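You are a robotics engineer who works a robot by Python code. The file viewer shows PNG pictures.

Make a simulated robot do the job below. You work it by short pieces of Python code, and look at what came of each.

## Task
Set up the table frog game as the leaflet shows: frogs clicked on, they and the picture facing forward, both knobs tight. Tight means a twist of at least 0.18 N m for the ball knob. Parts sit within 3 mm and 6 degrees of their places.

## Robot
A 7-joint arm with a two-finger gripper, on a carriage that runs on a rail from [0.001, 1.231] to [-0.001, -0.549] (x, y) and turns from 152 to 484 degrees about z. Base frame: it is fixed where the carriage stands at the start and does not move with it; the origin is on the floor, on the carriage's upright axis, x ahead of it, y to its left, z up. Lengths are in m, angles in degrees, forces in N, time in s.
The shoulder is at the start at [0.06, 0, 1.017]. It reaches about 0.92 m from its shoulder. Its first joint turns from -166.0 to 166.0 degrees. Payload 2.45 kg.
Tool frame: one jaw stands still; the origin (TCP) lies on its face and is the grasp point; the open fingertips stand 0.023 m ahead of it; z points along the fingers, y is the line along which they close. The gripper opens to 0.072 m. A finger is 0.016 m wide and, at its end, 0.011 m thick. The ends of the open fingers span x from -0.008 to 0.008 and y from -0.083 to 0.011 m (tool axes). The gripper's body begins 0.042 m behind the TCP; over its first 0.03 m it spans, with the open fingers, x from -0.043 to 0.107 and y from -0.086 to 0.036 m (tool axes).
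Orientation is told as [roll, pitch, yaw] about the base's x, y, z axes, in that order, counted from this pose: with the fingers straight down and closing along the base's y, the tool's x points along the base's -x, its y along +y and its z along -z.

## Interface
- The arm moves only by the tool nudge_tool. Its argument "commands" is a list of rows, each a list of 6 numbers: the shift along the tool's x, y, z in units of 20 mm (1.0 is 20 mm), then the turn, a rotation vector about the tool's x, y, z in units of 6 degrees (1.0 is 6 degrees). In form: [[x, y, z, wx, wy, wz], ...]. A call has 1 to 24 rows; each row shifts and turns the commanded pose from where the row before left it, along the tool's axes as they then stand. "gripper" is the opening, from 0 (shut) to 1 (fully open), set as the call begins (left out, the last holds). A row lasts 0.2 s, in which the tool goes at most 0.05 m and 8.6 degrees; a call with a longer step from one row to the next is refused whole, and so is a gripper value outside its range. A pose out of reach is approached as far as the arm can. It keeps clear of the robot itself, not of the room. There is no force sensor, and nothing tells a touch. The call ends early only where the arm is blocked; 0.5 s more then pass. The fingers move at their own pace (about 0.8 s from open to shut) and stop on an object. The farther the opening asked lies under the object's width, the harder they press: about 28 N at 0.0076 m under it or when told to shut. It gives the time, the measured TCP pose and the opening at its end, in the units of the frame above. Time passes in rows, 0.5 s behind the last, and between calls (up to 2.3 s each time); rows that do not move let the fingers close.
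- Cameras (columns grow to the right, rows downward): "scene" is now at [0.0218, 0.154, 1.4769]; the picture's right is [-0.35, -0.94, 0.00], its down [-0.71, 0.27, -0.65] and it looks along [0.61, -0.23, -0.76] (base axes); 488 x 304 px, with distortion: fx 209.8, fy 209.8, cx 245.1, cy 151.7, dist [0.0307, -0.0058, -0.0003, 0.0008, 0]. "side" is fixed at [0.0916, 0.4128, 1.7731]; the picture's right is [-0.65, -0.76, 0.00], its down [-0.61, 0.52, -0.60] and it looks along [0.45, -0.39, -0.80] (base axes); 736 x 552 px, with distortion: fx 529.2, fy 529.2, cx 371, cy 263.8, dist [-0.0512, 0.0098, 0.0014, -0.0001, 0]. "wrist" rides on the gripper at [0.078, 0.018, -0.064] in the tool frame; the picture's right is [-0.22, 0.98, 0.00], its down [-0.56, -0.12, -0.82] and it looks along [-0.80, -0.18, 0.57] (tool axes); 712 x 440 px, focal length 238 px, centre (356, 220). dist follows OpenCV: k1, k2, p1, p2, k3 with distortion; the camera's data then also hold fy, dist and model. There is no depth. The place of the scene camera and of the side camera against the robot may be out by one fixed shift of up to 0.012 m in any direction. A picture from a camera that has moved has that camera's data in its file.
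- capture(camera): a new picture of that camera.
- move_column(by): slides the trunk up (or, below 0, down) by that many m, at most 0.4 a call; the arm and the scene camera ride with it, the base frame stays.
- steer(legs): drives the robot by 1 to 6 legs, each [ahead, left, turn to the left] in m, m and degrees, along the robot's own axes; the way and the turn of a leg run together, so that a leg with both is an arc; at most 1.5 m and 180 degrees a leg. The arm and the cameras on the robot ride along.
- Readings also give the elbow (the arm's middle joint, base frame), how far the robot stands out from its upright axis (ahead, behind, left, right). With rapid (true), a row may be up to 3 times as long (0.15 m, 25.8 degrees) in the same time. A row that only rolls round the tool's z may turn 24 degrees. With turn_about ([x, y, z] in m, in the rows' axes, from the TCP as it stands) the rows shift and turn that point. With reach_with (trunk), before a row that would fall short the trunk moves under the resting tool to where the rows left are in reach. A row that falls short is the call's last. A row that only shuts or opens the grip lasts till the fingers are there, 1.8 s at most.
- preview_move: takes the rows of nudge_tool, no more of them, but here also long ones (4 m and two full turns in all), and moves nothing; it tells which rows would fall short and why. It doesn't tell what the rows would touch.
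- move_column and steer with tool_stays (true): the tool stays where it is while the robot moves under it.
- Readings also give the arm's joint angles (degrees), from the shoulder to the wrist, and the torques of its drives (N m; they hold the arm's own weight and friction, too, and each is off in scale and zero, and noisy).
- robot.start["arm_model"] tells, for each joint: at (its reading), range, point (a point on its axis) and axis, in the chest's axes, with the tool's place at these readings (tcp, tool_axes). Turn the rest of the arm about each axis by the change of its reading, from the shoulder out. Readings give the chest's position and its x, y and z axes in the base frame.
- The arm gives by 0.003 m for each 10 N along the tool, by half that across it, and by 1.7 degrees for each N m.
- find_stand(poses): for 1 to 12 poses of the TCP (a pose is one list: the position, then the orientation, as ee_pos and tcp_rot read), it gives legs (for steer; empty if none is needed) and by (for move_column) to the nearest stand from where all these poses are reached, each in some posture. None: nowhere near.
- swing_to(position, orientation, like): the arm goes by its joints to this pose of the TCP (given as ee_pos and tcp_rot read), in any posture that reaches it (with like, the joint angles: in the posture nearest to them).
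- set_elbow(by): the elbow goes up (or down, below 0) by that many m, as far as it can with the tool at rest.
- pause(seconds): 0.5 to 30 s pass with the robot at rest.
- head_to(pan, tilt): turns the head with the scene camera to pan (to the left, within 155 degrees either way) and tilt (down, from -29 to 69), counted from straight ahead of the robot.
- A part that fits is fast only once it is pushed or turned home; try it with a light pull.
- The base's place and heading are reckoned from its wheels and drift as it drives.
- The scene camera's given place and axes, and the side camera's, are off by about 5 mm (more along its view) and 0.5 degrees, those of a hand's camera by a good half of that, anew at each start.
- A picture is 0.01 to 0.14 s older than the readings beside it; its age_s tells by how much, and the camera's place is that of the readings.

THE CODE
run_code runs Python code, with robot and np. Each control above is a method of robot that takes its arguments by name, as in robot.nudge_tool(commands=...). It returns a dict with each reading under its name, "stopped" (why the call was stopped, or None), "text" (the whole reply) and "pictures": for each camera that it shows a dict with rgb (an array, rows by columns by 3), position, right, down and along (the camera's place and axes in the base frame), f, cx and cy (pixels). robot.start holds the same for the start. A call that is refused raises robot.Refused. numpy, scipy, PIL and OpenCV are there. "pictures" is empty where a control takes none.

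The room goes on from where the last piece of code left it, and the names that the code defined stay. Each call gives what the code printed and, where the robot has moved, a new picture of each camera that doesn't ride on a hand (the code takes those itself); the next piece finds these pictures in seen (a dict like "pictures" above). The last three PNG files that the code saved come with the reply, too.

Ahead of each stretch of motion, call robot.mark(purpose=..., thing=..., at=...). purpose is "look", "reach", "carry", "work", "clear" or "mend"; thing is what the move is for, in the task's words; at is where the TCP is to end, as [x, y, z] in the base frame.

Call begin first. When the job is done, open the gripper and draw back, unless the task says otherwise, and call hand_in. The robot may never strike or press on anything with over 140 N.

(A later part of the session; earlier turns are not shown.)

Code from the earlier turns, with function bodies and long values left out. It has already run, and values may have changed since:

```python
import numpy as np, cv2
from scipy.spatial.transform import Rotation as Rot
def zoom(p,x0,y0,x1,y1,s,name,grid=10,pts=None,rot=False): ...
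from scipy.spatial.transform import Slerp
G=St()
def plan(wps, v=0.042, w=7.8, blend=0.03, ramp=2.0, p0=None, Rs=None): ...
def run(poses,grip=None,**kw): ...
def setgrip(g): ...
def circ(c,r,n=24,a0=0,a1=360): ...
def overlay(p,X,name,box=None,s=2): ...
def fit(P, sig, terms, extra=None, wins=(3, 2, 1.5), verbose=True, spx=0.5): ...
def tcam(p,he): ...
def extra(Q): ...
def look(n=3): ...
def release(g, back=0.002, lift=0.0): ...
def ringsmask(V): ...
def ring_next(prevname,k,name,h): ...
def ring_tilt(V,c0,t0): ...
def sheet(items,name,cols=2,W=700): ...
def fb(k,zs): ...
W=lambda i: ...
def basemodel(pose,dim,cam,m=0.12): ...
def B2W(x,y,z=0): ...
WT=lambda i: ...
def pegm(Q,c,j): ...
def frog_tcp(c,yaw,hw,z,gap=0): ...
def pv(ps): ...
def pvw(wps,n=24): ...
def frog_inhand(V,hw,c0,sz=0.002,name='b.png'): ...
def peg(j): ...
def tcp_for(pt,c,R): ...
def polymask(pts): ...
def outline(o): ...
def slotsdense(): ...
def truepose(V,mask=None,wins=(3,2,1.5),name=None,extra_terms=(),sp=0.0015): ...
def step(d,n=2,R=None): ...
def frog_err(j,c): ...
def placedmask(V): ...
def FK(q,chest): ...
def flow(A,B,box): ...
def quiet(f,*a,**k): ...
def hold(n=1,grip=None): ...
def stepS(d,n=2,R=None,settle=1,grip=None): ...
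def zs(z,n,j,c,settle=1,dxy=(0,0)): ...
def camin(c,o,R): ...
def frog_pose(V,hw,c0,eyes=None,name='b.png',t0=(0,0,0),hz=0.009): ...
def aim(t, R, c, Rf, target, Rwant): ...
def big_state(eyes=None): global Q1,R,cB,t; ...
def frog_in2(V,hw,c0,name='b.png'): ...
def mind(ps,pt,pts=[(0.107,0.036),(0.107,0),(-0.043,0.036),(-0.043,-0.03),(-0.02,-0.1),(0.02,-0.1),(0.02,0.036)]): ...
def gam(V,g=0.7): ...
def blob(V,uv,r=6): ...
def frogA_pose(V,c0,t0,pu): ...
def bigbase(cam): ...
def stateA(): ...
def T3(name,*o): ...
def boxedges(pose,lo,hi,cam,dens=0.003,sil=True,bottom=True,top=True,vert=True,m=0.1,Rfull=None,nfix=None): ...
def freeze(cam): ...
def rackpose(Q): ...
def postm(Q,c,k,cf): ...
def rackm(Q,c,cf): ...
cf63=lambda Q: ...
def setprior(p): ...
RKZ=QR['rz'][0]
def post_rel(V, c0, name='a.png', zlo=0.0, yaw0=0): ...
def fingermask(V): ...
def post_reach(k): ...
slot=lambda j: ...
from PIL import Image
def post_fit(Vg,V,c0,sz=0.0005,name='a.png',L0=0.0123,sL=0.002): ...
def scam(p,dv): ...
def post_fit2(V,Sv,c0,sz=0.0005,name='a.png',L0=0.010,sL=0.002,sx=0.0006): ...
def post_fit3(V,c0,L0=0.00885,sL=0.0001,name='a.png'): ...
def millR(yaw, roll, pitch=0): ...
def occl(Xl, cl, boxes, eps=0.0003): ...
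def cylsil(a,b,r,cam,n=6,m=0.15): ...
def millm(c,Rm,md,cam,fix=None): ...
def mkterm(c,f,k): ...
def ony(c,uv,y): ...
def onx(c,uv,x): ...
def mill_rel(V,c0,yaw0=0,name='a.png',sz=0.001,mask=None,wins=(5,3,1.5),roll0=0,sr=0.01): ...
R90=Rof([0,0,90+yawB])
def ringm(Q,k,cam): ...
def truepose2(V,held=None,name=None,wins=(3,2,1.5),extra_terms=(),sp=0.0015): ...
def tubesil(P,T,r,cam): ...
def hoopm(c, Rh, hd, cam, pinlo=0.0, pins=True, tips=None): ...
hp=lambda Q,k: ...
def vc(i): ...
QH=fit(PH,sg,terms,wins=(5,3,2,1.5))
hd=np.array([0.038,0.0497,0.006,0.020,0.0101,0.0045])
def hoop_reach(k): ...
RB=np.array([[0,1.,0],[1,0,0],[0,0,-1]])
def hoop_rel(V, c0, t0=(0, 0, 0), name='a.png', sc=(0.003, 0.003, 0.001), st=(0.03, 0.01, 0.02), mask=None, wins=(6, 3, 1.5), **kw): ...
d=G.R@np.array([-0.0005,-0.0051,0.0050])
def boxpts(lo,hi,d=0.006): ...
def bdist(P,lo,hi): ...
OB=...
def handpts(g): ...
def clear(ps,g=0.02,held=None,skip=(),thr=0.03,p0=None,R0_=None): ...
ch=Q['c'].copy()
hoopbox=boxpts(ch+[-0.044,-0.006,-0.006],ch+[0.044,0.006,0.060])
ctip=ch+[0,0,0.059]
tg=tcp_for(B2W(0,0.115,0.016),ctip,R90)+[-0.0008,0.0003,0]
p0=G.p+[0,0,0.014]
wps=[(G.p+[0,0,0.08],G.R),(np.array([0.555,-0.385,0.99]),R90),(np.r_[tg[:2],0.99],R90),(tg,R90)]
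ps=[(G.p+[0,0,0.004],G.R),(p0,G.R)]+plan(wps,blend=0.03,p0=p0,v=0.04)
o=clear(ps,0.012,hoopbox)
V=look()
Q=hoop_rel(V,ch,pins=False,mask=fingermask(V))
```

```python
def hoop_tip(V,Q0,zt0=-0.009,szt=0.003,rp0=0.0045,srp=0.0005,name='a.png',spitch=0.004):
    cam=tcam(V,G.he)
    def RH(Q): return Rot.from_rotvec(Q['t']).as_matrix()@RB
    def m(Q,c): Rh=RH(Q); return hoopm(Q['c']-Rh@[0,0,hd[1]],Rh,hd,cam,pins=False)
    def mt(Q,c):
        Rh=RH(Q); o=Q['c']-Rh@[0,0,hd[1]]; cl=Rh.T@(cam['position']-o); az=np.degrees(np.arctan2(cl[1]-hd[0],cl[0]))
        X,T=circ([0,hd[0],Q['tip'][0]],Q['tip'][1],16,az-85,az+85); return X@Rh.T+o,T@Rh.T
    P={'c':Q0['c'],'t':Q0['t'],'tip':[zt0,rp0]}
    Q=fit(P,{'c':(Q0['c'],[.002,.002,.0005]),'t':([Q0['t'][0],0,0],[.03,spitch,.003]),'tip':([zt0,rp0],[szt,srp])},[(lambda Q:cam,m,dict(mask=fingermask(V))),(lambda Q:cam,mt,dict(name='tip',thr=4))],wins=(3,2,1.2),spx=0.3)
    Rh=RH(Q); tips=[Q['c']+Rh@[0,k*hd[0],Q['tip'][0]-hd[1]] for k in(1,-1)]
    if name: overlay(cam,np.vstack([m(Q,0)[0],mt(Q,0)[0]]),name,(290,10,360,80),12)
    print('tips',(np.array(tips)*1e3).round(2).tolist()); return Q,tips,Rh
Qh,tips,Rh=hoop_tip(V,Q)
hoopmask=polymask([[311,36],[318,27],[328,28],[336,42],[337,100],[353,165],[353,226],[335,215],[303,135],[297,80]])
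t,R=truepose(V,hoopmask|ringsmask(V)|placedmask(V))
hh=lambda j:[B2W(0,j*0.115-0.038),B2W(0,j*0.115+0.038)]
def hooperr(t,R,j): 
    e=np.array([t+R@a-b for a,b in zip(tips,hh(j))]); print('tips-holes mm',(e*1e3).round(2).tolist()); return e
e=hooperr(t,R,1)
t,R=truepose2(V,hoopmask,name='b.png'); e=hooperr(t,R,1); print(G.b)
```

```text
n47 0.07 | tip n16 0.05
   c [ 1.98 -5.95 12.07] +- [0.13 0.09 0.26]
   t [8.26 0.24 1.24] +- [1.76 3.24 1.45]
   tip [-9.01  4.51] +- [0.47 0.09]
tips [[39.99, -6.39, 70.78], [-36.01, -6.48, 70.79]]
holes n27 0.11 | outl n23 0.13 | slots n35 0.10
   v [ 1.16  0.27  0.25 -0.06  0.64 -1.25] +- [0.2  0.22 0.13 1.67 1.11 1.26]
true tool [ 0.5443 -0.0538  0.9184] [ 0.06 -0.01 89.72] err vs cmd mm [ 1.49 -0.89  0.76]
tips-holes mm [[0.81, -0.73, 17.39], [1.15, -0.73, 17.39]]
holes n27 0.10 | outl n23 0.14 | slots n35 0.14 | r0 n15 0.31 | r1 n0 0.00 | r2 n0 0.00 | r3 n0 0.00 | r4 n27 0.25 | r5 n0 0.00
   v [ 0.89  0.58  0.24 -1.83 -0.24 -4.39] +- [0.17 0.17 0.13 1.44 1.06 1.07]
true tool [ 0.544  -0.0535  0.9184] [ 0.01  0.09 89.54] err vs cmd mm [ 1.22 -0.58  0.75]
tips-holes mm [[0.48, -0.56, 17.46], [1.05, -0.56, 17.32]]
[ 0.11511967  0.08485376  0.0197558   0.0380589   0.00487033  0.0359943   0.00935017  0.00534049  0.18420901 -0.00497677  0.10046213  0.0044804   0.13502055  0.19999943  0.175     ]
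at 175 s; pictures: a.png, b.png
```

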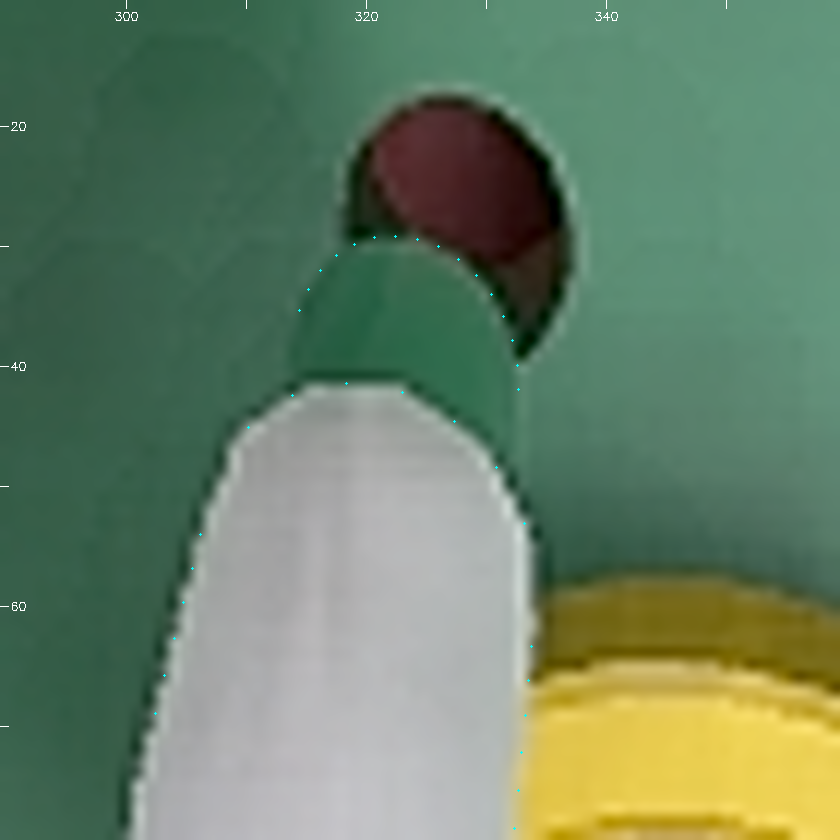

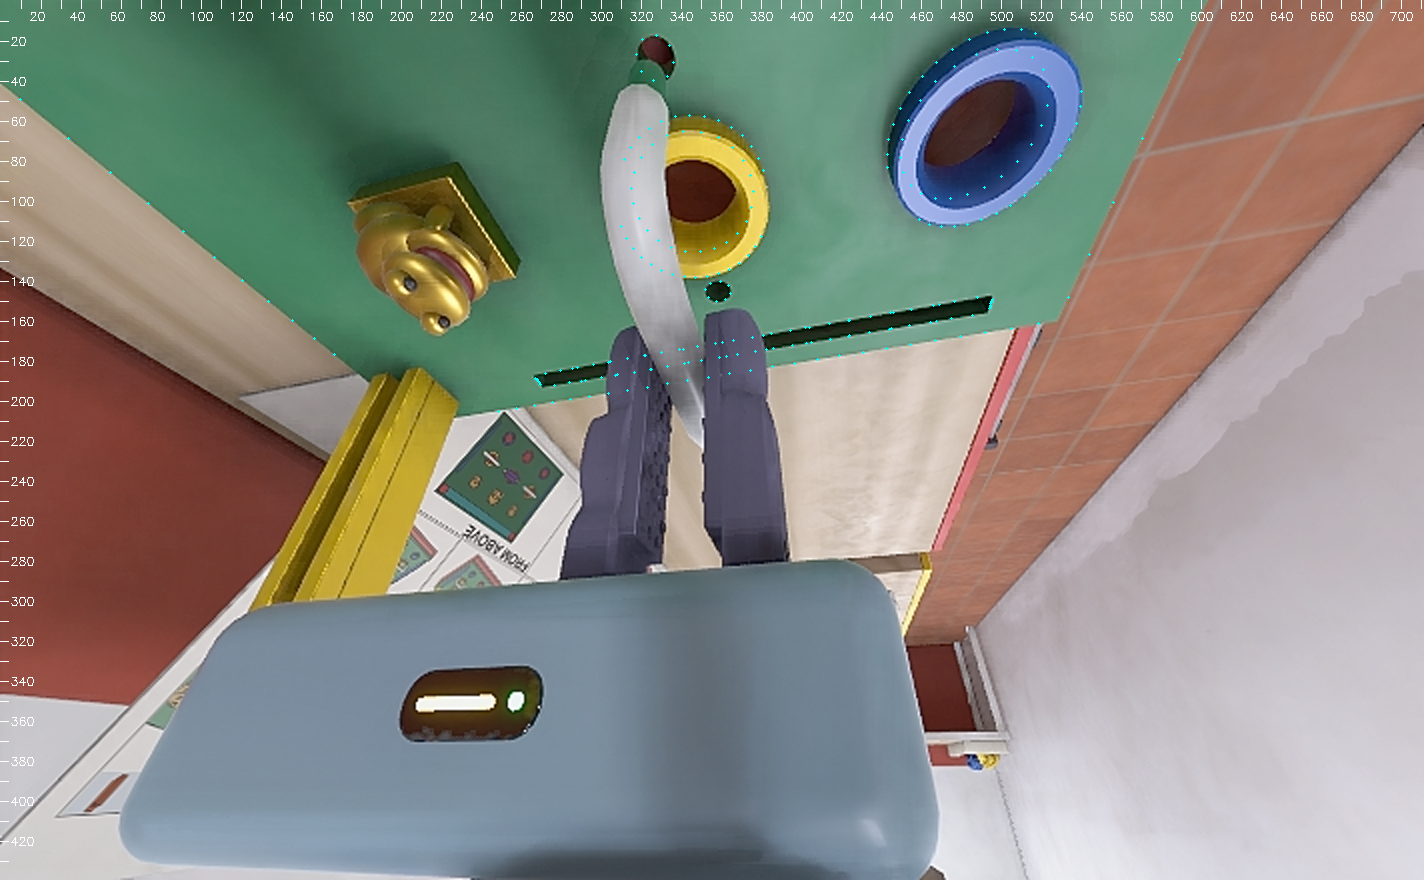

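```python
hh=lambda j:[B2W(0,j*G.b[0]-G.b[3]),B2W(0,j*G.b[0]+G.b[3])]
Rn=Rot.from_euler('z',0.25,degrees=True).as_matrix()@G.R
r=stepS([-0.0007,0.0007,-0.0153],3,Rn,settle=0); V=look()
t,R=truepose(V,hoopmask|ringsmask(V)|placedmask(V)); e=hooperr(t,R,1)
t,R=truepose2(V,hoopmask); e=hooperr(t,R,1)
zoom(gam(V),290,5,360,75,12,'a.png')
```

```text
t 176.3 cmd [ 0.5421 -0.0523  0.9023] [ 0.   0.  90.2] ee [0.5439, -0.0533, 0.9022] [0.1, -0.1, 90.2] d(mm) [ 1.8 -1.  -0.1] grip 0.0104 stop None
   q [-26.6, 53.2, 23.8, 74.7, -40.8, 66.6, -54.1] tau [-0.57, -26.9, 2.64, -7.25, -0.07, -0.14, 0.11] chest z 1.018
view 86 tool by cam [ 0.5427 -0.0526  0.9024] [-0.09 -0.06 90.24] d(mm) [ 0.6 -0.3  0.1]
holes n19 0.13 | outl n22 0.10 | slots n35 0.11
   v [ 0.3   0.16  0.55 -1.16 -0.36 -0.64] +- [0.37 0.32 0.15 1.88 1.69 1.84]
true tool [ 0.5427 -0.0533  0.9029] [-0.02  0.   90.17] err vs cmd mm [ 0.59 -1.02  0.53]
tips-holes mm [[-0.38, -0.18, 1.88], [-0.64, -0.3, 1.86]]
holes n19 0.10 | outl n22 0.13 | slots n35 0.16 | r0 n10 0.52 | r1 n0 0.00 | r2 n0 0.00 | r3 n0 0.00 | r4 n27 0.25 | r5 n0 0.00
   v [ 0.16  0.5   0.52 -2.87 -0.65 -2.88] +- [0.18 0.17 0.12 1.46 1.07 1.23]
true tool [ 0.5425 -0.0529  0.9028] [-0.03  0.1  90.04] err vs cmd mm [ 0.45 -0.67  0.5 ]
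tips-holes mm [[-0.59, 0.03, 1.92], [-0.67, -0.09, 1.77]]
at 176 s; pictures: scene, side, a.png
```

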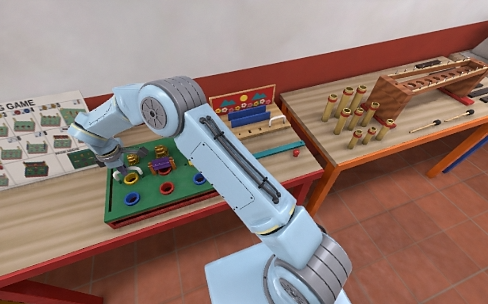

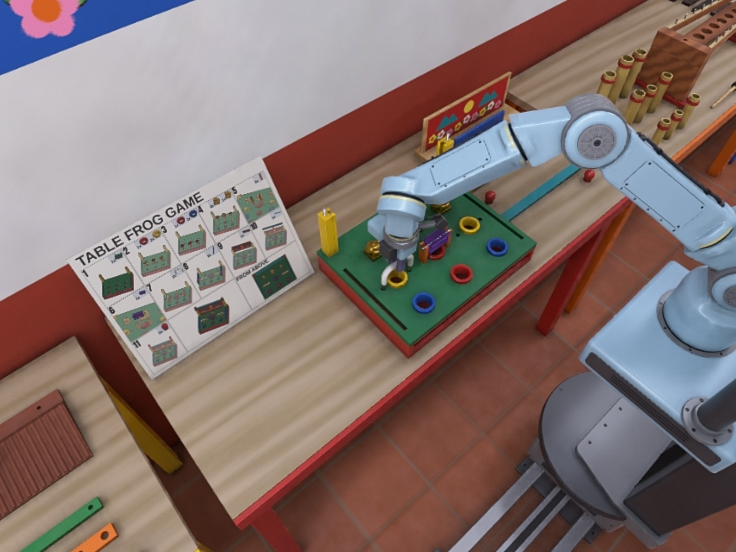

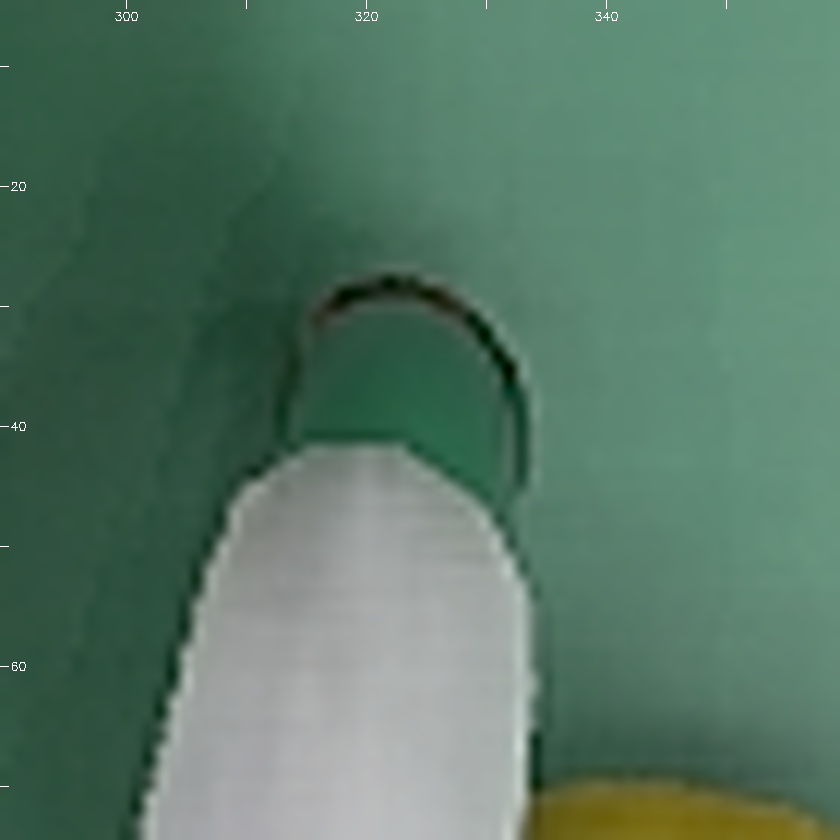

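```python
r=stepS([0.00035,0.00015,-0.0013],1,settle=0); V=look()
t,R=truepose(V,hoopmask|ringsmask(V)|placedmask(V)); e=hooperr(t,R,1)
t,R=truepose2(V,hoopmask); e=hooperr(t,R,1)
zoom(gam(V),290,5,360,75,12,'a.png')
```

```text
t 177.0 cmd [ 0.5424 -0.0521  0.901 ] [ 0.   0.  90.2] ee [0.5432, -0.0527, 0.9025] [0.1, 0.0, 90.2] d(mm) [ 0.8 -0.6  1.5] grip 0.0104 stop None
   q [-26.7, 53.3, 23.8, 74.5, -40.8, 66.6, -54.1] tau [-0.42, -27.02, 3.09, -6.84, 0.01, -0.16, 0.12] chest z 1.018
view 87 tool by cam [ 0.5427 -0.0522  0.903 ] [ 0.04 -0.01 90.28] d(mm) [ 0.3 -0.1  2. ]
holes n21 0.10 | outl n21 0.18 | slots n35 0.10
   v [ 0.86  0.5  -0.33 -0.64 -0.52 -0.88] +- [0.25 0.25 0.15 1.73 1.24 1.33]
true tool [ 0.5431 -0.0525  0.9019] [ 0.03  0.03 90.17] err vs cmd mm [ 0.67 -0.45  0.87]
tips-holes mm [[-0.01, 0.5, 0.94], [-0.27, 0.38, 0.87]]
holes n21 0.15 | outl n21 0.13 | slots n35 0.14 | r0 n9 0.45 | r1 n0 0.00 | r2 n0 0.00 | r3 n0 0.00 | r4 n27 0.23 | r5 n0 0.00
   v [ 0.65  0.78 -0.37 -2.17 -1.05 -3.79] +- [0.17 0.15 0.13 1.48 1.07 1.14]
true tool [ 0.5429 -0.0523  0.9019] [-0.    0.12 90.  ] err vs cmd mm [ 0.45 -0.16  0.83]
tips-holes mm [[-0.3, 0.66, 0.97], [-0.34, 0.54, 0.79]]
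at 177 s; pictures: scene, side, a.png
```

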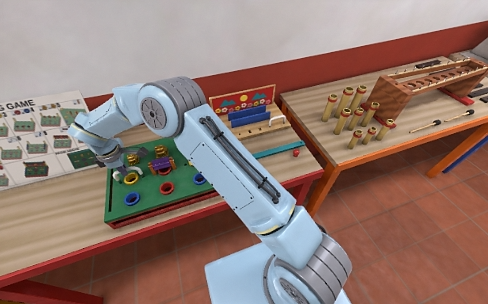

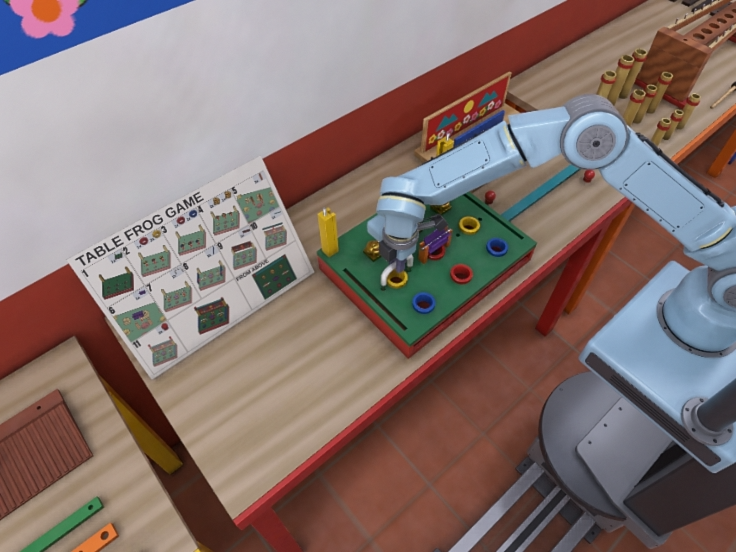

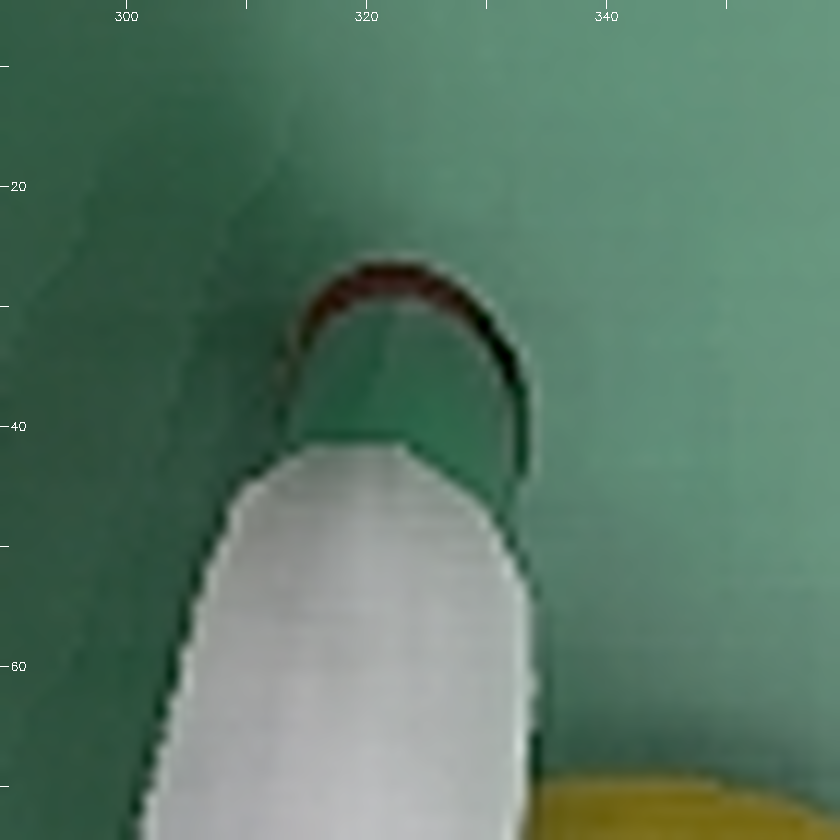

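```python
robot.mark(purpose='work',thing='white hoop',at=list(map(float,G.p+[0,0,-0.0145])))
p=G.p.copy(); r=run([(p+[0.0002,-0.0002,-0.0013],G.R),(p+[0.0003,-0.0003,-0.0035],G.R)]); V=look()
t,R=truepose(V,hoopmask|ringsmask(V)|placedmask(V)); e=hooperr(t,R,1)
print(flow(G.views[85],V,(296,38,340,60)))
zoom(gam(V),290,5,360,75,12,'a.png')
```

```text
t 177.8 cmd [ 0.5427 -0.0524  0.8975] [ 0.   0.  90.2] ee [0.545, -0.052, 0.8986] [0.0, -0.2, 90.1] d(mm) [2.3 0.4 1.1] grip 0.0104 stop None
   q [-26.6, 53.7, 23.7, 74.5, -40.8, 66.3, -54.0] tau [-0.97, -26.89, 2.22, -7.21, -0.18, -0.24, 0.12] chest z 1.018
view 88 tool by cam [ 0.5445 -0.0518  0.8994] [ 0.03 -0.06 90.26] d(mm) [1.8 0.6 1.9]
holes n18 0.08 | outl n21 0.11 | slots n35 0.12
   v [ 0.23 -0.33  0.15 -1.21  0.07 -0.75] +- [0.37 0.31 0.15 1.91 1.66 1.86]
true tool [ 0.5438 -0.0531  0.8987] [ 0.01 -0.04 90.13] err vs cmd mm [ 1.09 -0.66  1.17]
tips-holes mm [[0.71, 0.06, -2.31], [0.5, -0.05, -2.28]]
[0.34 0.74]
at 178 s; pictures: scene, side, a.png
```

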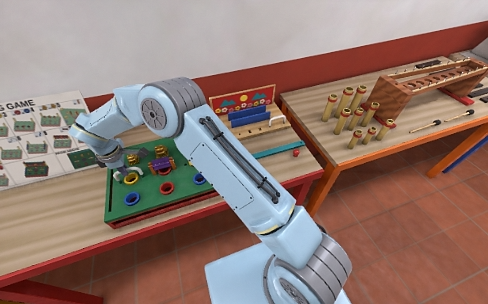

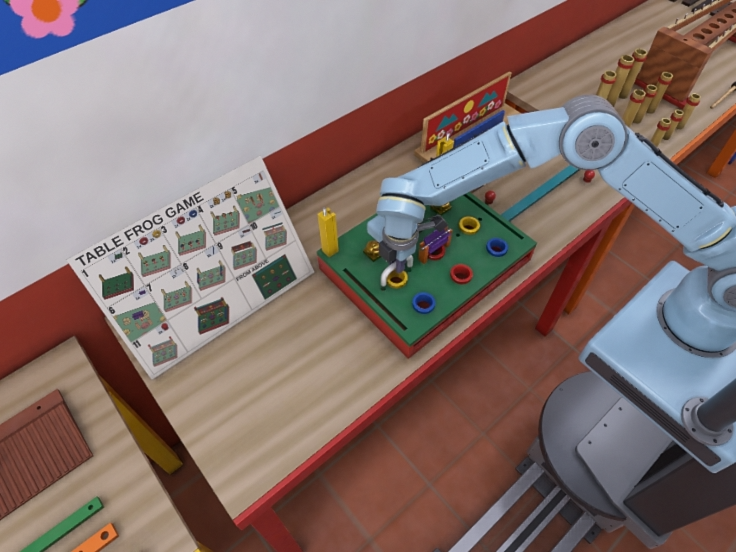

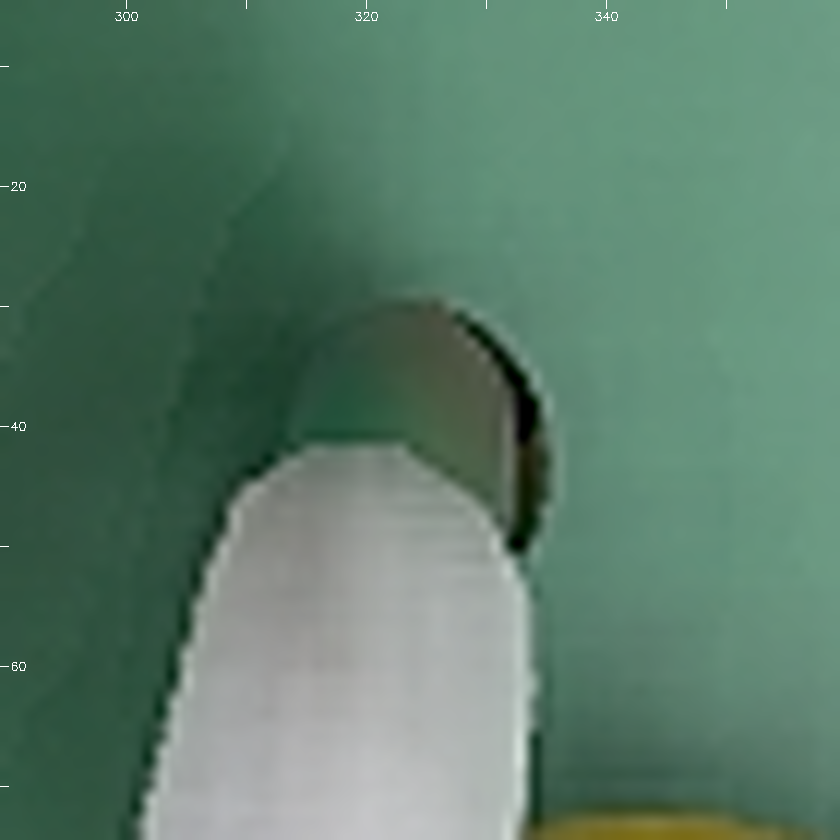

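```python
r=stepS([-0.0003,0,-0.0115],3,settle=0); V=look()
t,R=truepose(V,hoopmask|ringsmask(V)|placedmask(V)); e=hooperr(t,R,1)
Q=hoop_rel(V,Qh['c'],Qh['t'],pins=False,mask=fingermask(V),wins=(3,1.5),name=None)
zoom(gam(V),290,5,360,75,12,'a.png')
```

```text
t 178.7 cmd [ 0.5424 -0.0524  0.886 ] [ 0.   0.  90.2] ee [0.5448, -0.0534, 0.8868] [0.1, 0.1, 90.2] d(mm) [ 2.4 -1.   0.8] grip 0.0104 stop None
   q [-26.8, 54.5, 23.5, 74.8, -40.8, 64.9, -53.2] tau [-0.75, -27.6, 2.49, -6.83, -0.11, -0.18, 0.12] chest z 1.018
view 89 tool by cam [ 0.5435 -0.0522  0.8886] [-0.03  0.02 90.3 ] d(mm) [1.1 0.2 2.6]
holes n18 0.11 | outl n21 0.12 | slots n35 0.12
   v [ 0.79  0.53  0.13 -0.51  0.04 -0.59] +- [0.36 0.3  0.14 1.84 1.6  1.9 ]
true tool [ 0.5439 -0.0529  0.8873] [ 0.03  0.08 90.2 ] err vs cmd mm [ 1.45 -0.46  1.29]
tips-holes mm [[0.79, 0.13, -13.61], [0.5, 0.02, -13.73]]
 n49 0.08
   c [ 2.01 -5.94 11.95] +- [0.19 0.1  0.3 ]
   t [10.35  0.35  2.84] +- [2.34 6.16 1.64]
at 179 s; pictures: scene, side, a.png
```

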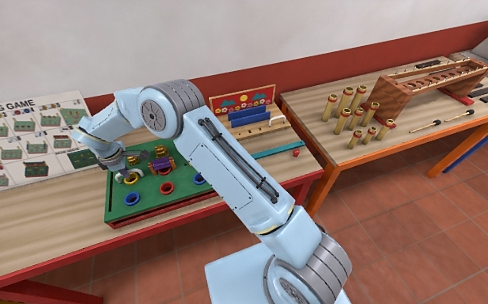

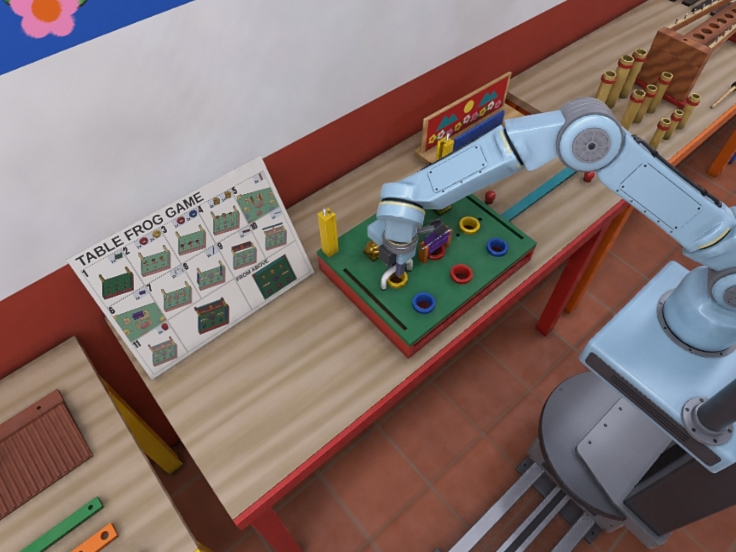

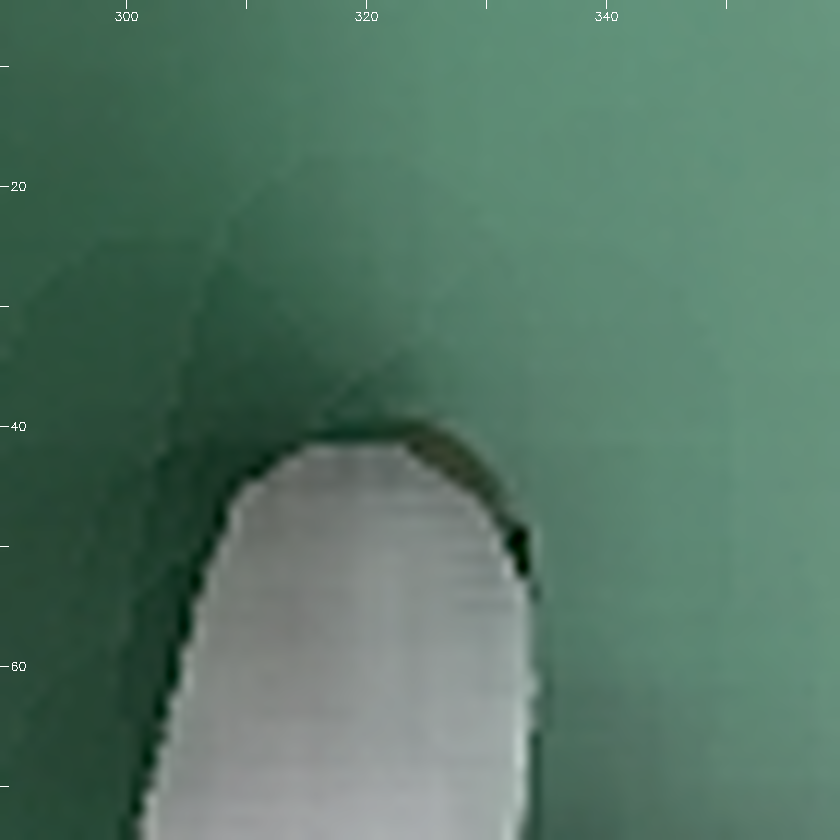

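```python
r=stepS([-0.0003,0,-0.007],2,settle=0); V=look()
t,R=truepose(V,hoopmask|ringsmask(V)|placedmask(V)); e=hooperr(t,R,1)
Q=hoop_rel(V,Qh['c'],Qh['t'],pins=False,mask=fingermask(V),wins=(3,1.5),name=None)
zoom(gam(V),290,5,360,75,12,'a.png')
```

```text
t 179.3 cmd [ 0.5421 -0.0524  0.879 ] [ 0.   0.  90.2] ee [0.5451, -0.0534, 0.8866] [-0.2, -0.1, 90.2] d(mm) [ 3.  -1.   7.6] grip 0.0104 stop None
   q [-26.8, 54.6, 23.4, 74.8, -40.8, 64.5, -53.0] tau [-1.5, -18.14, 1.17, -3.66, 0.07, -0.23, 0.11] chest z 1.0182
view 90 tool by cam [ 0.5438 -0.0521  0.889 ] [-0.28 -0.05 90.33] d(mm) [1.6 0.3 9.9]
holes n18 0.10 | outl n20 0.12 | slots n35 0.11
   v [ 0.95  0.46  2.   -0.75 -0.65 -0.59] +- [0.36 0.3  0.14 1.84 1.61 1.91]
true tool [ 0.5441 -0.0529  0.8872] [-0.23 -0.02 90.21] err vs cmd mm [ 2.01 -0.5   8.13]
tips-holes mm [[1.37, 0.22, -13.81], [1.06, 0.1, -13.81]]
 n44 0.14
   c [ 2.   -5.91 11.79] +- [0.22 0.17 0.42]
   t [-2.33  2.91 -0.  ] +- [2.69 6.4  3.02]
at 179 s; pictures: scene, side, a.png
```

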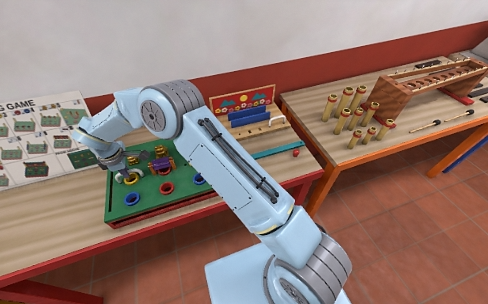

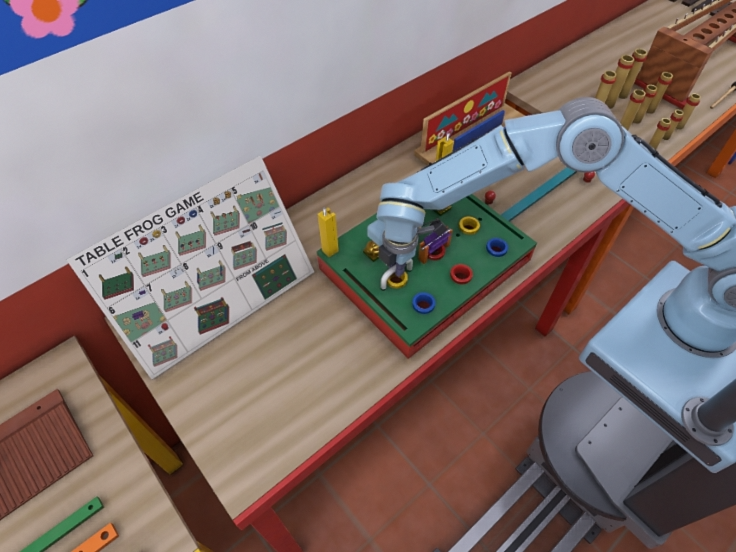

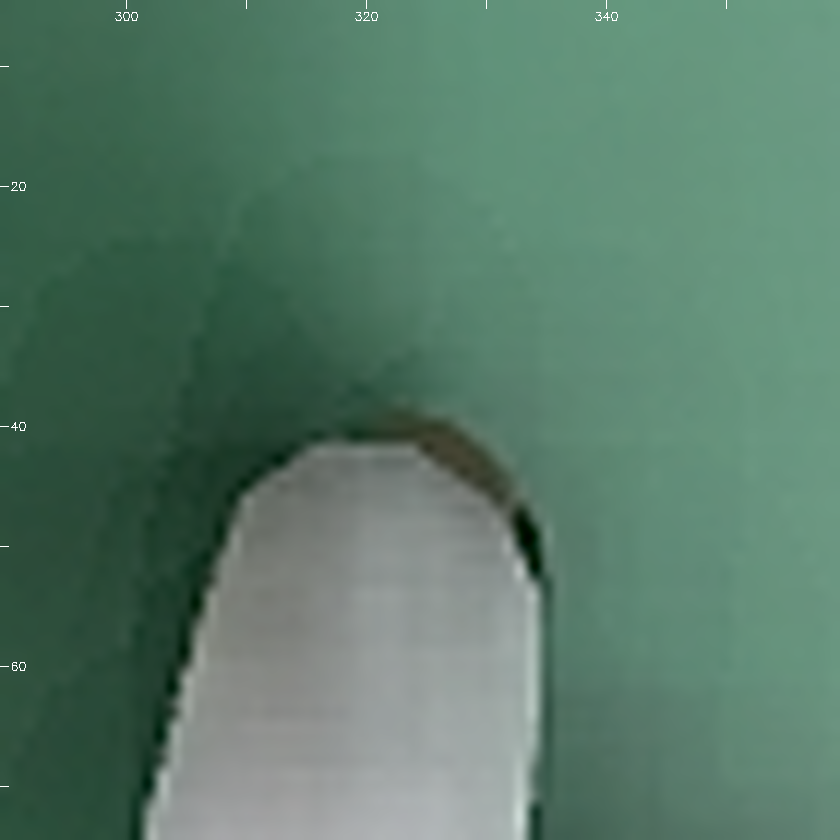

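```python
G.boxes.append((0,0.115,0.007,0.045,0,0.052)); OB['hoopL']=([0.543,-0.1,0.83],[0.556,-0.01,0.882])
tg,Rr=hoop_reach('B')
p0=G.p+G.R@np.array([0,0.003,-0.007])
wps=[(p0+[0,0,0.055],G.R),(np.array([0.545,-0.36,0.945]),R90),(np.array([0.61,-0.52,0.93]),Rr),(tg+[0,0,0.055],Rr),(tg+[0,0,0.004],Rr)]
ps=plan(wps,blend=0.02,p0=p0); print(len(ps)); o=clear(ps,0.024,p0=p0); pv(ps)
assert all(d>0.015 for (a,b),(d,i) in o.items() if b not in('hoopL','hoopB','ringsM'))
robot.mark(purpose='clear',thing='white hoop',at=list(map(float,p0+[0,0,0.055])))
release(0.024,back=0.003,lift=0.007)
robot.mark(purpose='reach',thing='white hoop',at=list(map(float,tg)))
r=run(ps); V=look(); i_pre=len(G.views)-1
c_=G.R.T@(np.r_[QH['B'][:2],RKZ+hd[1]]-G.p); print(c_)
Q=hoop_rel(V,c_,pins=False,mask=fingermask(V))
Image.fromarray(gam(V)).resize((1424,880),Image.LANCZOS).save('b.png')
```

```text
21
clear: fingers-hoopL 4mm@0, fingers-hoopB 4mm@19, fingers-wall1 24mm@20, fingers-mill 24mm@3, fingers-ringsM 26mm@0
every row is in reach
t 180.2 cmd [ 0.5391 -0.0524  0.886 ] [ 0.   0.  90.2] ee [0.5394, -0.054, 0.8873] [-0.3, -0.2, 90.2] d(mm) [ 0.3 -1.6  1.3] grip 0.0244 stop None
   q [-26.9, 54.0, 23.4, 76.2, -40.6, 63.6, -52.1] tau [-0.27, -27.23, 2.57, -7.0, -0.08, -0.12, 0.05] chest z 1.0179
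t 184.9 cmd [ 0.6695 -0.704   0.8452] [ 0.   0.  89.1] ee [0.6703, -0.7051, 0.8448] [0.0, 0.0, 89.1] d(mm) [ 0.8 -1.1 -0.4] grip 0.0244 stop None
   q [32.5, 62.6, 21.3, 64.0, -41.0, 67.0, -117.1] tau [-0.71, -29.49, 2.27, -7.15, 0.1, -0.25, 0.16] chest z 1.0179
view 91 tool by cam [ 0.6698 -0.704   0.8453] [-0.06  0.19 89.3 ] d(mm) [0.4 0.  0.1]
[ 0.004 -0.011  0.017]
 n55 0.35
   c [  1.38 -11.72  19.34] +- [0.21 0.12 0.37]
   t [-42.74   3.18   2.25] +- [3.59 6.59 2.01]
at 185 s; pictures: scene, side, a.png, b.png
```

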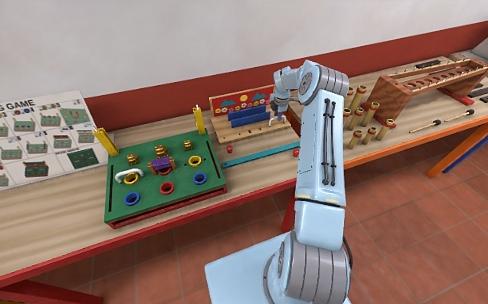

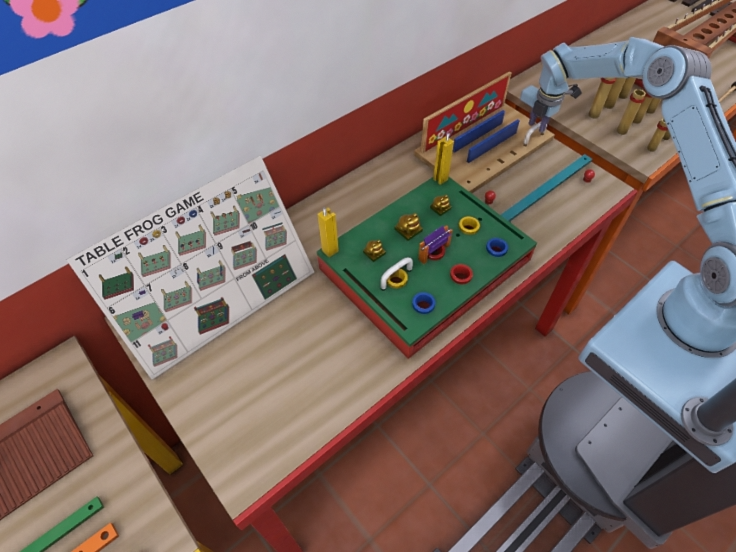

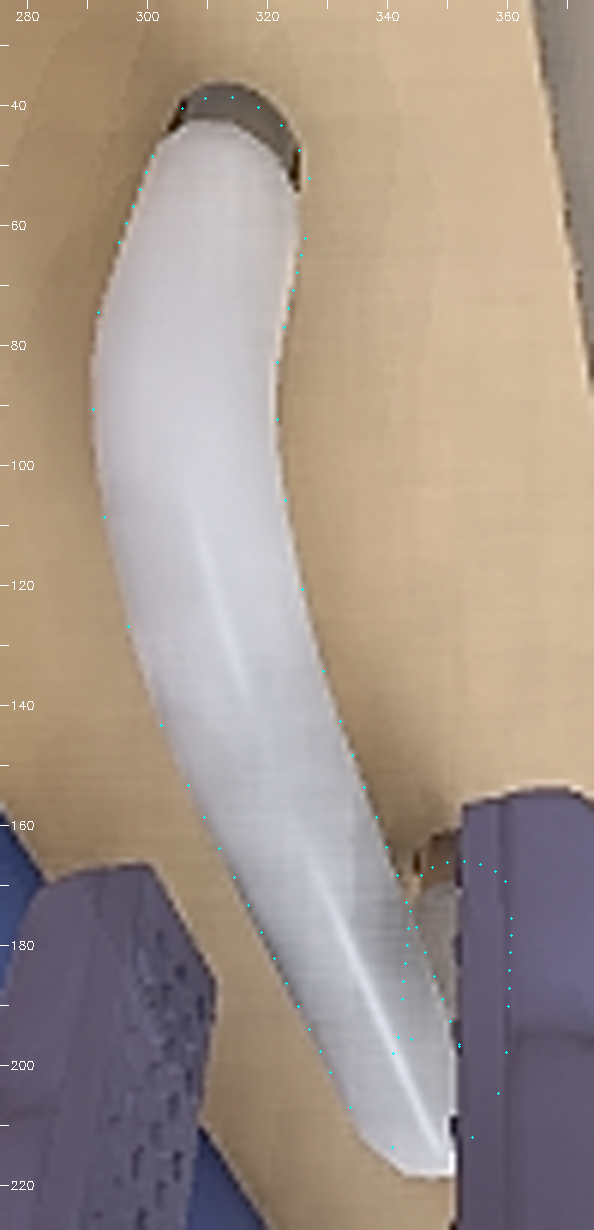

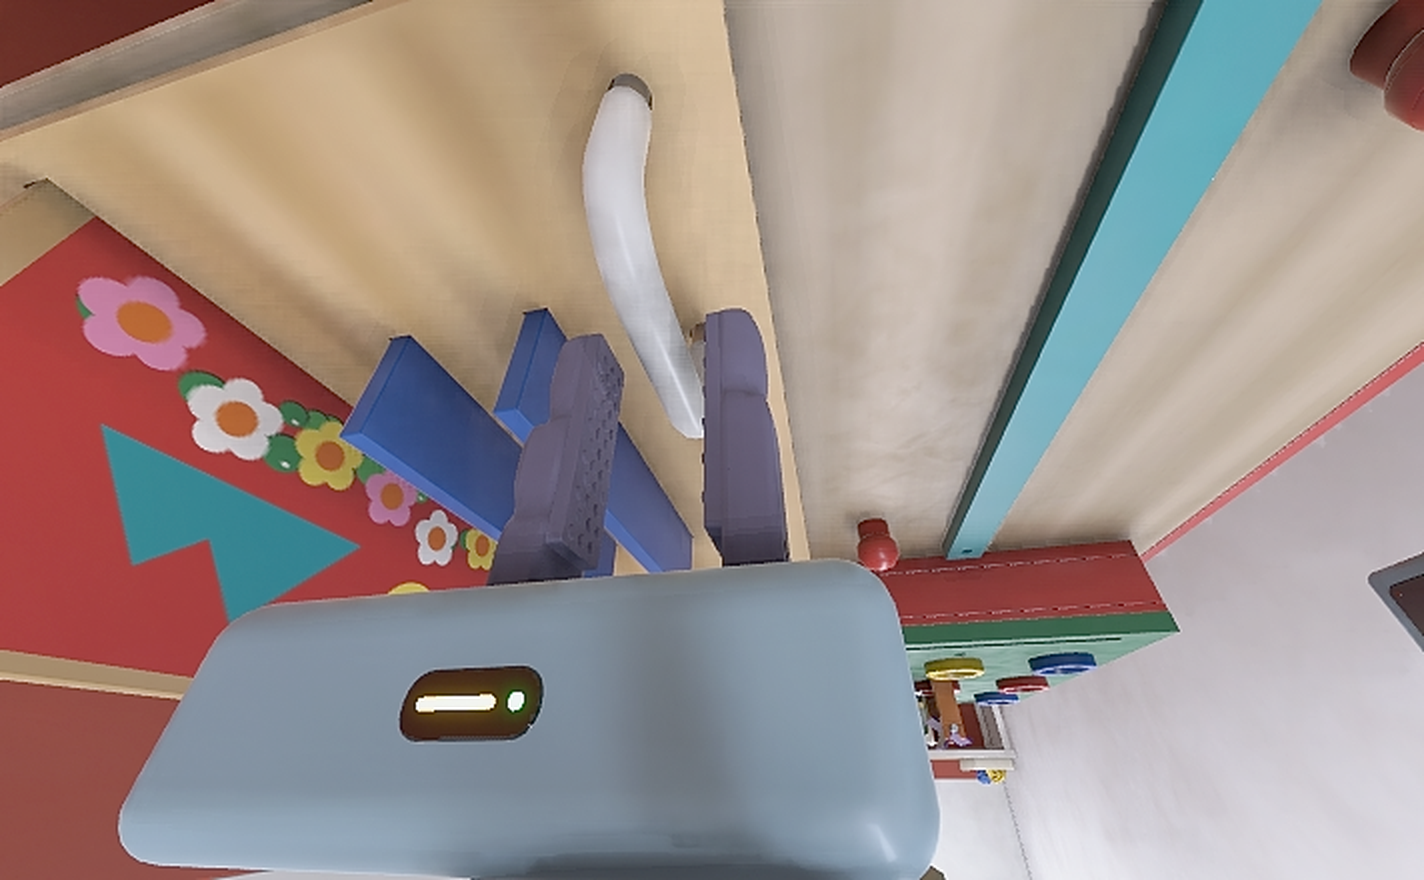

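```python
Q=hoop_rel(V,[0.001,-0.0105,0.0173],pins=False,mask=fingermask(V),wins=(3,2,1.5),name=None)
assert abs(Q['c'][1]+0.0105)<0.001 and abs(Q['t'][0])<0.02
d=G.R@np.array([-0.0007,Q['c'][1]+0.0064,0.0050]); stepS(d,1,settle=0); setgrip(0.0); V=look(); i_g=len(G.views)-1
Q=hoop_rel(V,[0.0015,-0.006,0.0123],pins=False,mask=fingermask(V),wins=(3,2,1.5))
```

```text
n56 0.20
   c [  0.09 -11.19  18.89] +- [0.19 0.15 0.4 ]
   t [-14.76   6.82 -15.74] +- [2.72 6.11 2.09]
t 185.4 cmd [ 0.6743 -0.7034  0.8402] [ 0.   0.  89.1] ee [0.6748, -0.7034, 0.8397] [0.0, 0.3, 89.2] d(mm) [ 0.5  0.  -0.5] grip 0.0244 stop None
   q [32.0, 63.5, 21.1, 62.9, -41.1, 67.3, -117.2] tau [-0.6, -29.15, 1.97, -7.38, -0.01, -0.16, 0.12] chest z 1.0179
t 186.1 cmd [ 0.6743 -0.7034  0.8402] [ 0.   0.  89.1] ee [0.6757, -0.7036, 0.8409] [-0.1, 0.3, 89.2] d(mm) [ 1.4 -0.2  0.7] grip 0.0105 stop None
   q [32.0, 63.6, 21.1, 62.5, -41.1, 67.5, -117.3] tau [-0.43, -29.5, 2.36, -6.98, -0.03, -0.13, 0.12] chest z 1.0179
view 92 tool by cam [ 0.6727 -0.703   0.8416] [-0.11  0.22 89.38] d(mm) [-1.6  0.4  1.5]
 n45 0.09
   c [ 1.89 -5.95 13.18] +- [0.22 0.16 0.42]
   t [-12.11  -1.26   0.71] +- [2.49 6.41 2.88]
at 186 s; pictures: scene, side, a.png
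```

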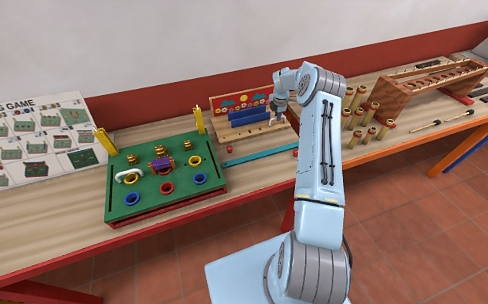

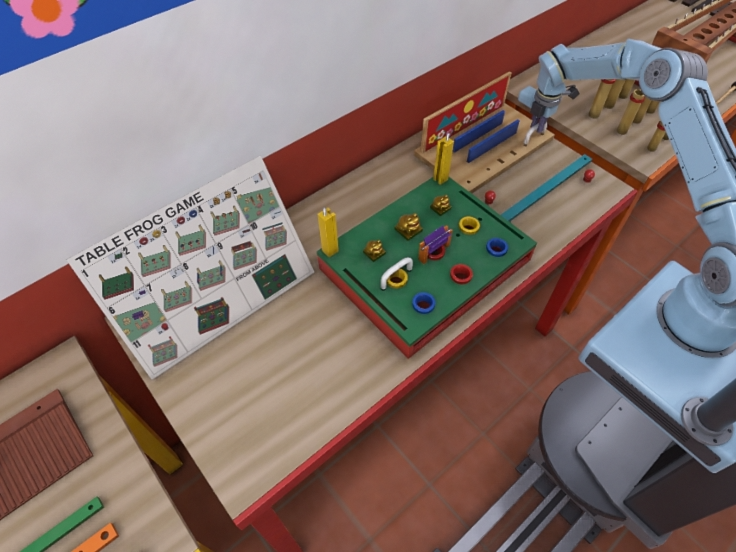

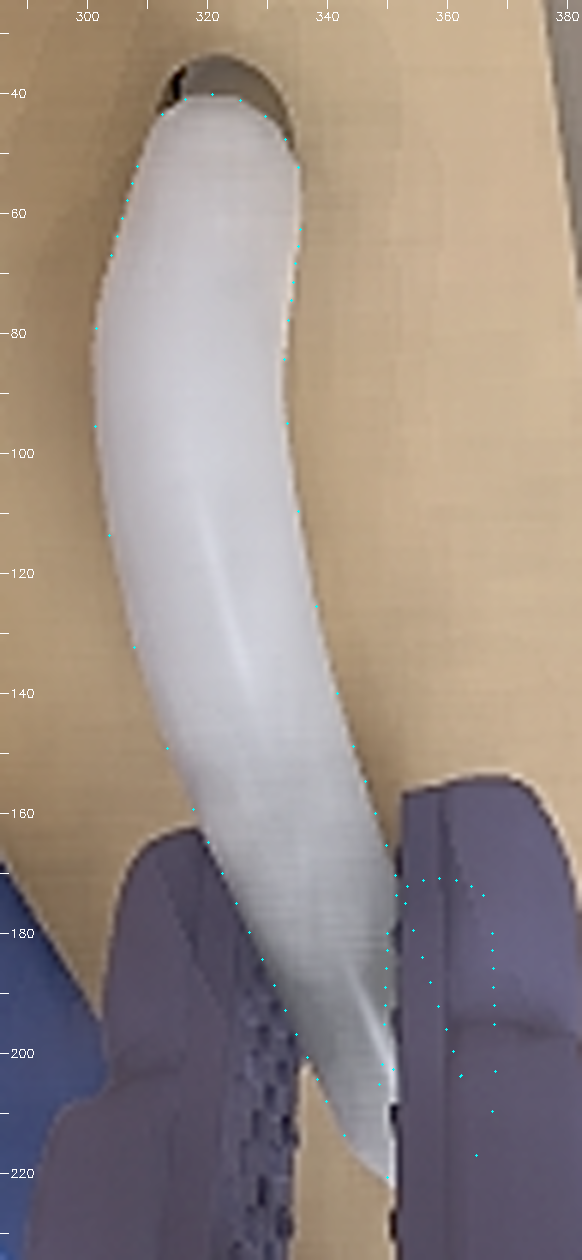

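```python
del OB['hoopB']; ch=Q['c'].copy(); Rt=R90@Rot.from_rotvec([0.008,0,0]).as_matrix()
ctip=ch+Rot.from_rotvec([-0.012,0,0]).as_matrix()@[0,0,0.059]; tg=tcp_for(B2W(0,-0.115,0.016),ctip,Rt)+[-0.001,0.0003,0]
p0=G.p+[0,0,0.014]
wps=[(G.p+[0,0,0.06],G.R),(np.array([0.555,-0.45,0.945]),Rt),(np.r_[tg[:2],0.945],Rt),(tg,Rt)]
ps=[(G.p+[0,0,0.004],G.R),(p0,G.R)]+plan(wps,blend=0.025,p0=p0,v=0.04); o=clear(ps,0.012,hoopbox); print(len(ps))
assert all(d>0.018 for (a,b),(d,i) in o.items() if b not in('rack','ringsM','board'))
robot.mark(purpose='carry',thing='white hoop',at=list(map(float,tg+[0,0,-0.029])))
r=run(ps+[ps[-1]]); V=look()
Q=hoop_rel(V,ch,Q['t'],pins=False,mask=fingermask(V),wins=(3,2,1.5),name=None)
Qh,tips,Rh=hoop_tip(V,Q,szt=0.0005,srp=0.00005)
hoopmask=cv2.dilate(polymask([[313,35],[320,26],[330,27],[338,42],[338,100],[353,165],[353,226],[335,215],[303,135],[297,80]]).astype(np.uint8),np.ones((3,3)))>0
t,R=truepose(V,hoopmask|ringsmask(V)|placedmask(V)); e=hooperr(t,R,-1)
t,R=truepose2(V,hoopmask,name='b.png'); e=hooperr(t,R,-1)
```

```text
clear: held-rack 0mm@0, held-ringsM 5mm@17, held-board 16mm@17, held-mill 27mm@17
18
t 190.1 cmd [ 0.5424 -0.2829  0.9183] [-0.5  0.  89.9] ee [0.544, -0.2844, 0.9162] [-0.2, -0.2, 89.7] d(mm) [ 1.6 -1.5 -2.1] grip 0.0105 stop None
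   q [-0.7, 38.9, 26.0, 103.2, -36.8, 50.1, -63.6] tau [-1.06, -22.44, 2.2, -6.27, -0.09, -0.11, 0.08] chest z 1.0174
view 93 tool by cam [ 0.5443 -0.2835  0.9184] [-0.43 -0.25 89.82] d(mm) [ 1.9 -0.6  0. ]
 n46 0.09
   c [ 2.06 -5.87 12.87] +- [0.22 0.15 0.39]
   t [-7.92 -2.39  1.2 ] +- [2.43 6.2  2.72]
 n46 0.08 | tip n15 0.08
   c [ 2.01 -5.85 12.84] +- [0.13 0.11 0.3 ]
   t [-7.24 -0.32  0.96] +- [1.74 2.98 1.84]
   tip [-8.91  4.49] +- [0.31 0.04]
tips [[39.99, -5.39, 71.46], [-36.01, -5.46, 71.43]]
holes n34 0.07 | outl n22 0.08 | slots n26 0.13
   v [ 0.45 -0.16  0.51  0.56 -0.63 -2.02] +- [0.2  0.13 0.12 0.75 1.15 0.75]
true tool [ 0.5435 -0.2845  0.9181] [-0.38 -0.21 89.67] err vs cmd mm [ 1.1  -1.57 -0.22]
tips-holes mm [[-0.02, -0.95, 16.34], [0.37, -1.07, 16.65]]
holes n33 0.11 | outl n21 0.09 | slots n24 0.11 | r0 n1 0.11 | r1 n1 0.25 | r2 n13 0.20 | r3 n27 0.21 | r4 n30 0.10 | r5 n30 0.31
   v [ 0.24  0.71  0.46 -0.33 -1.38 -1.67] +- [0.15 0.1  0.11 0.63 0.99 0.58]
true tool [ 0.5433 -0.2836  0.9181] [-0.42 -0.16 89.69] err vs cmd mm [ 0.89 -0.71 -0.27]
tips-holes mm [[-0.17, -0.14, 16.33], [0.19, -0.26, 16.57]]
at 190 s; pictures: scene, side, a.png, b.png
```

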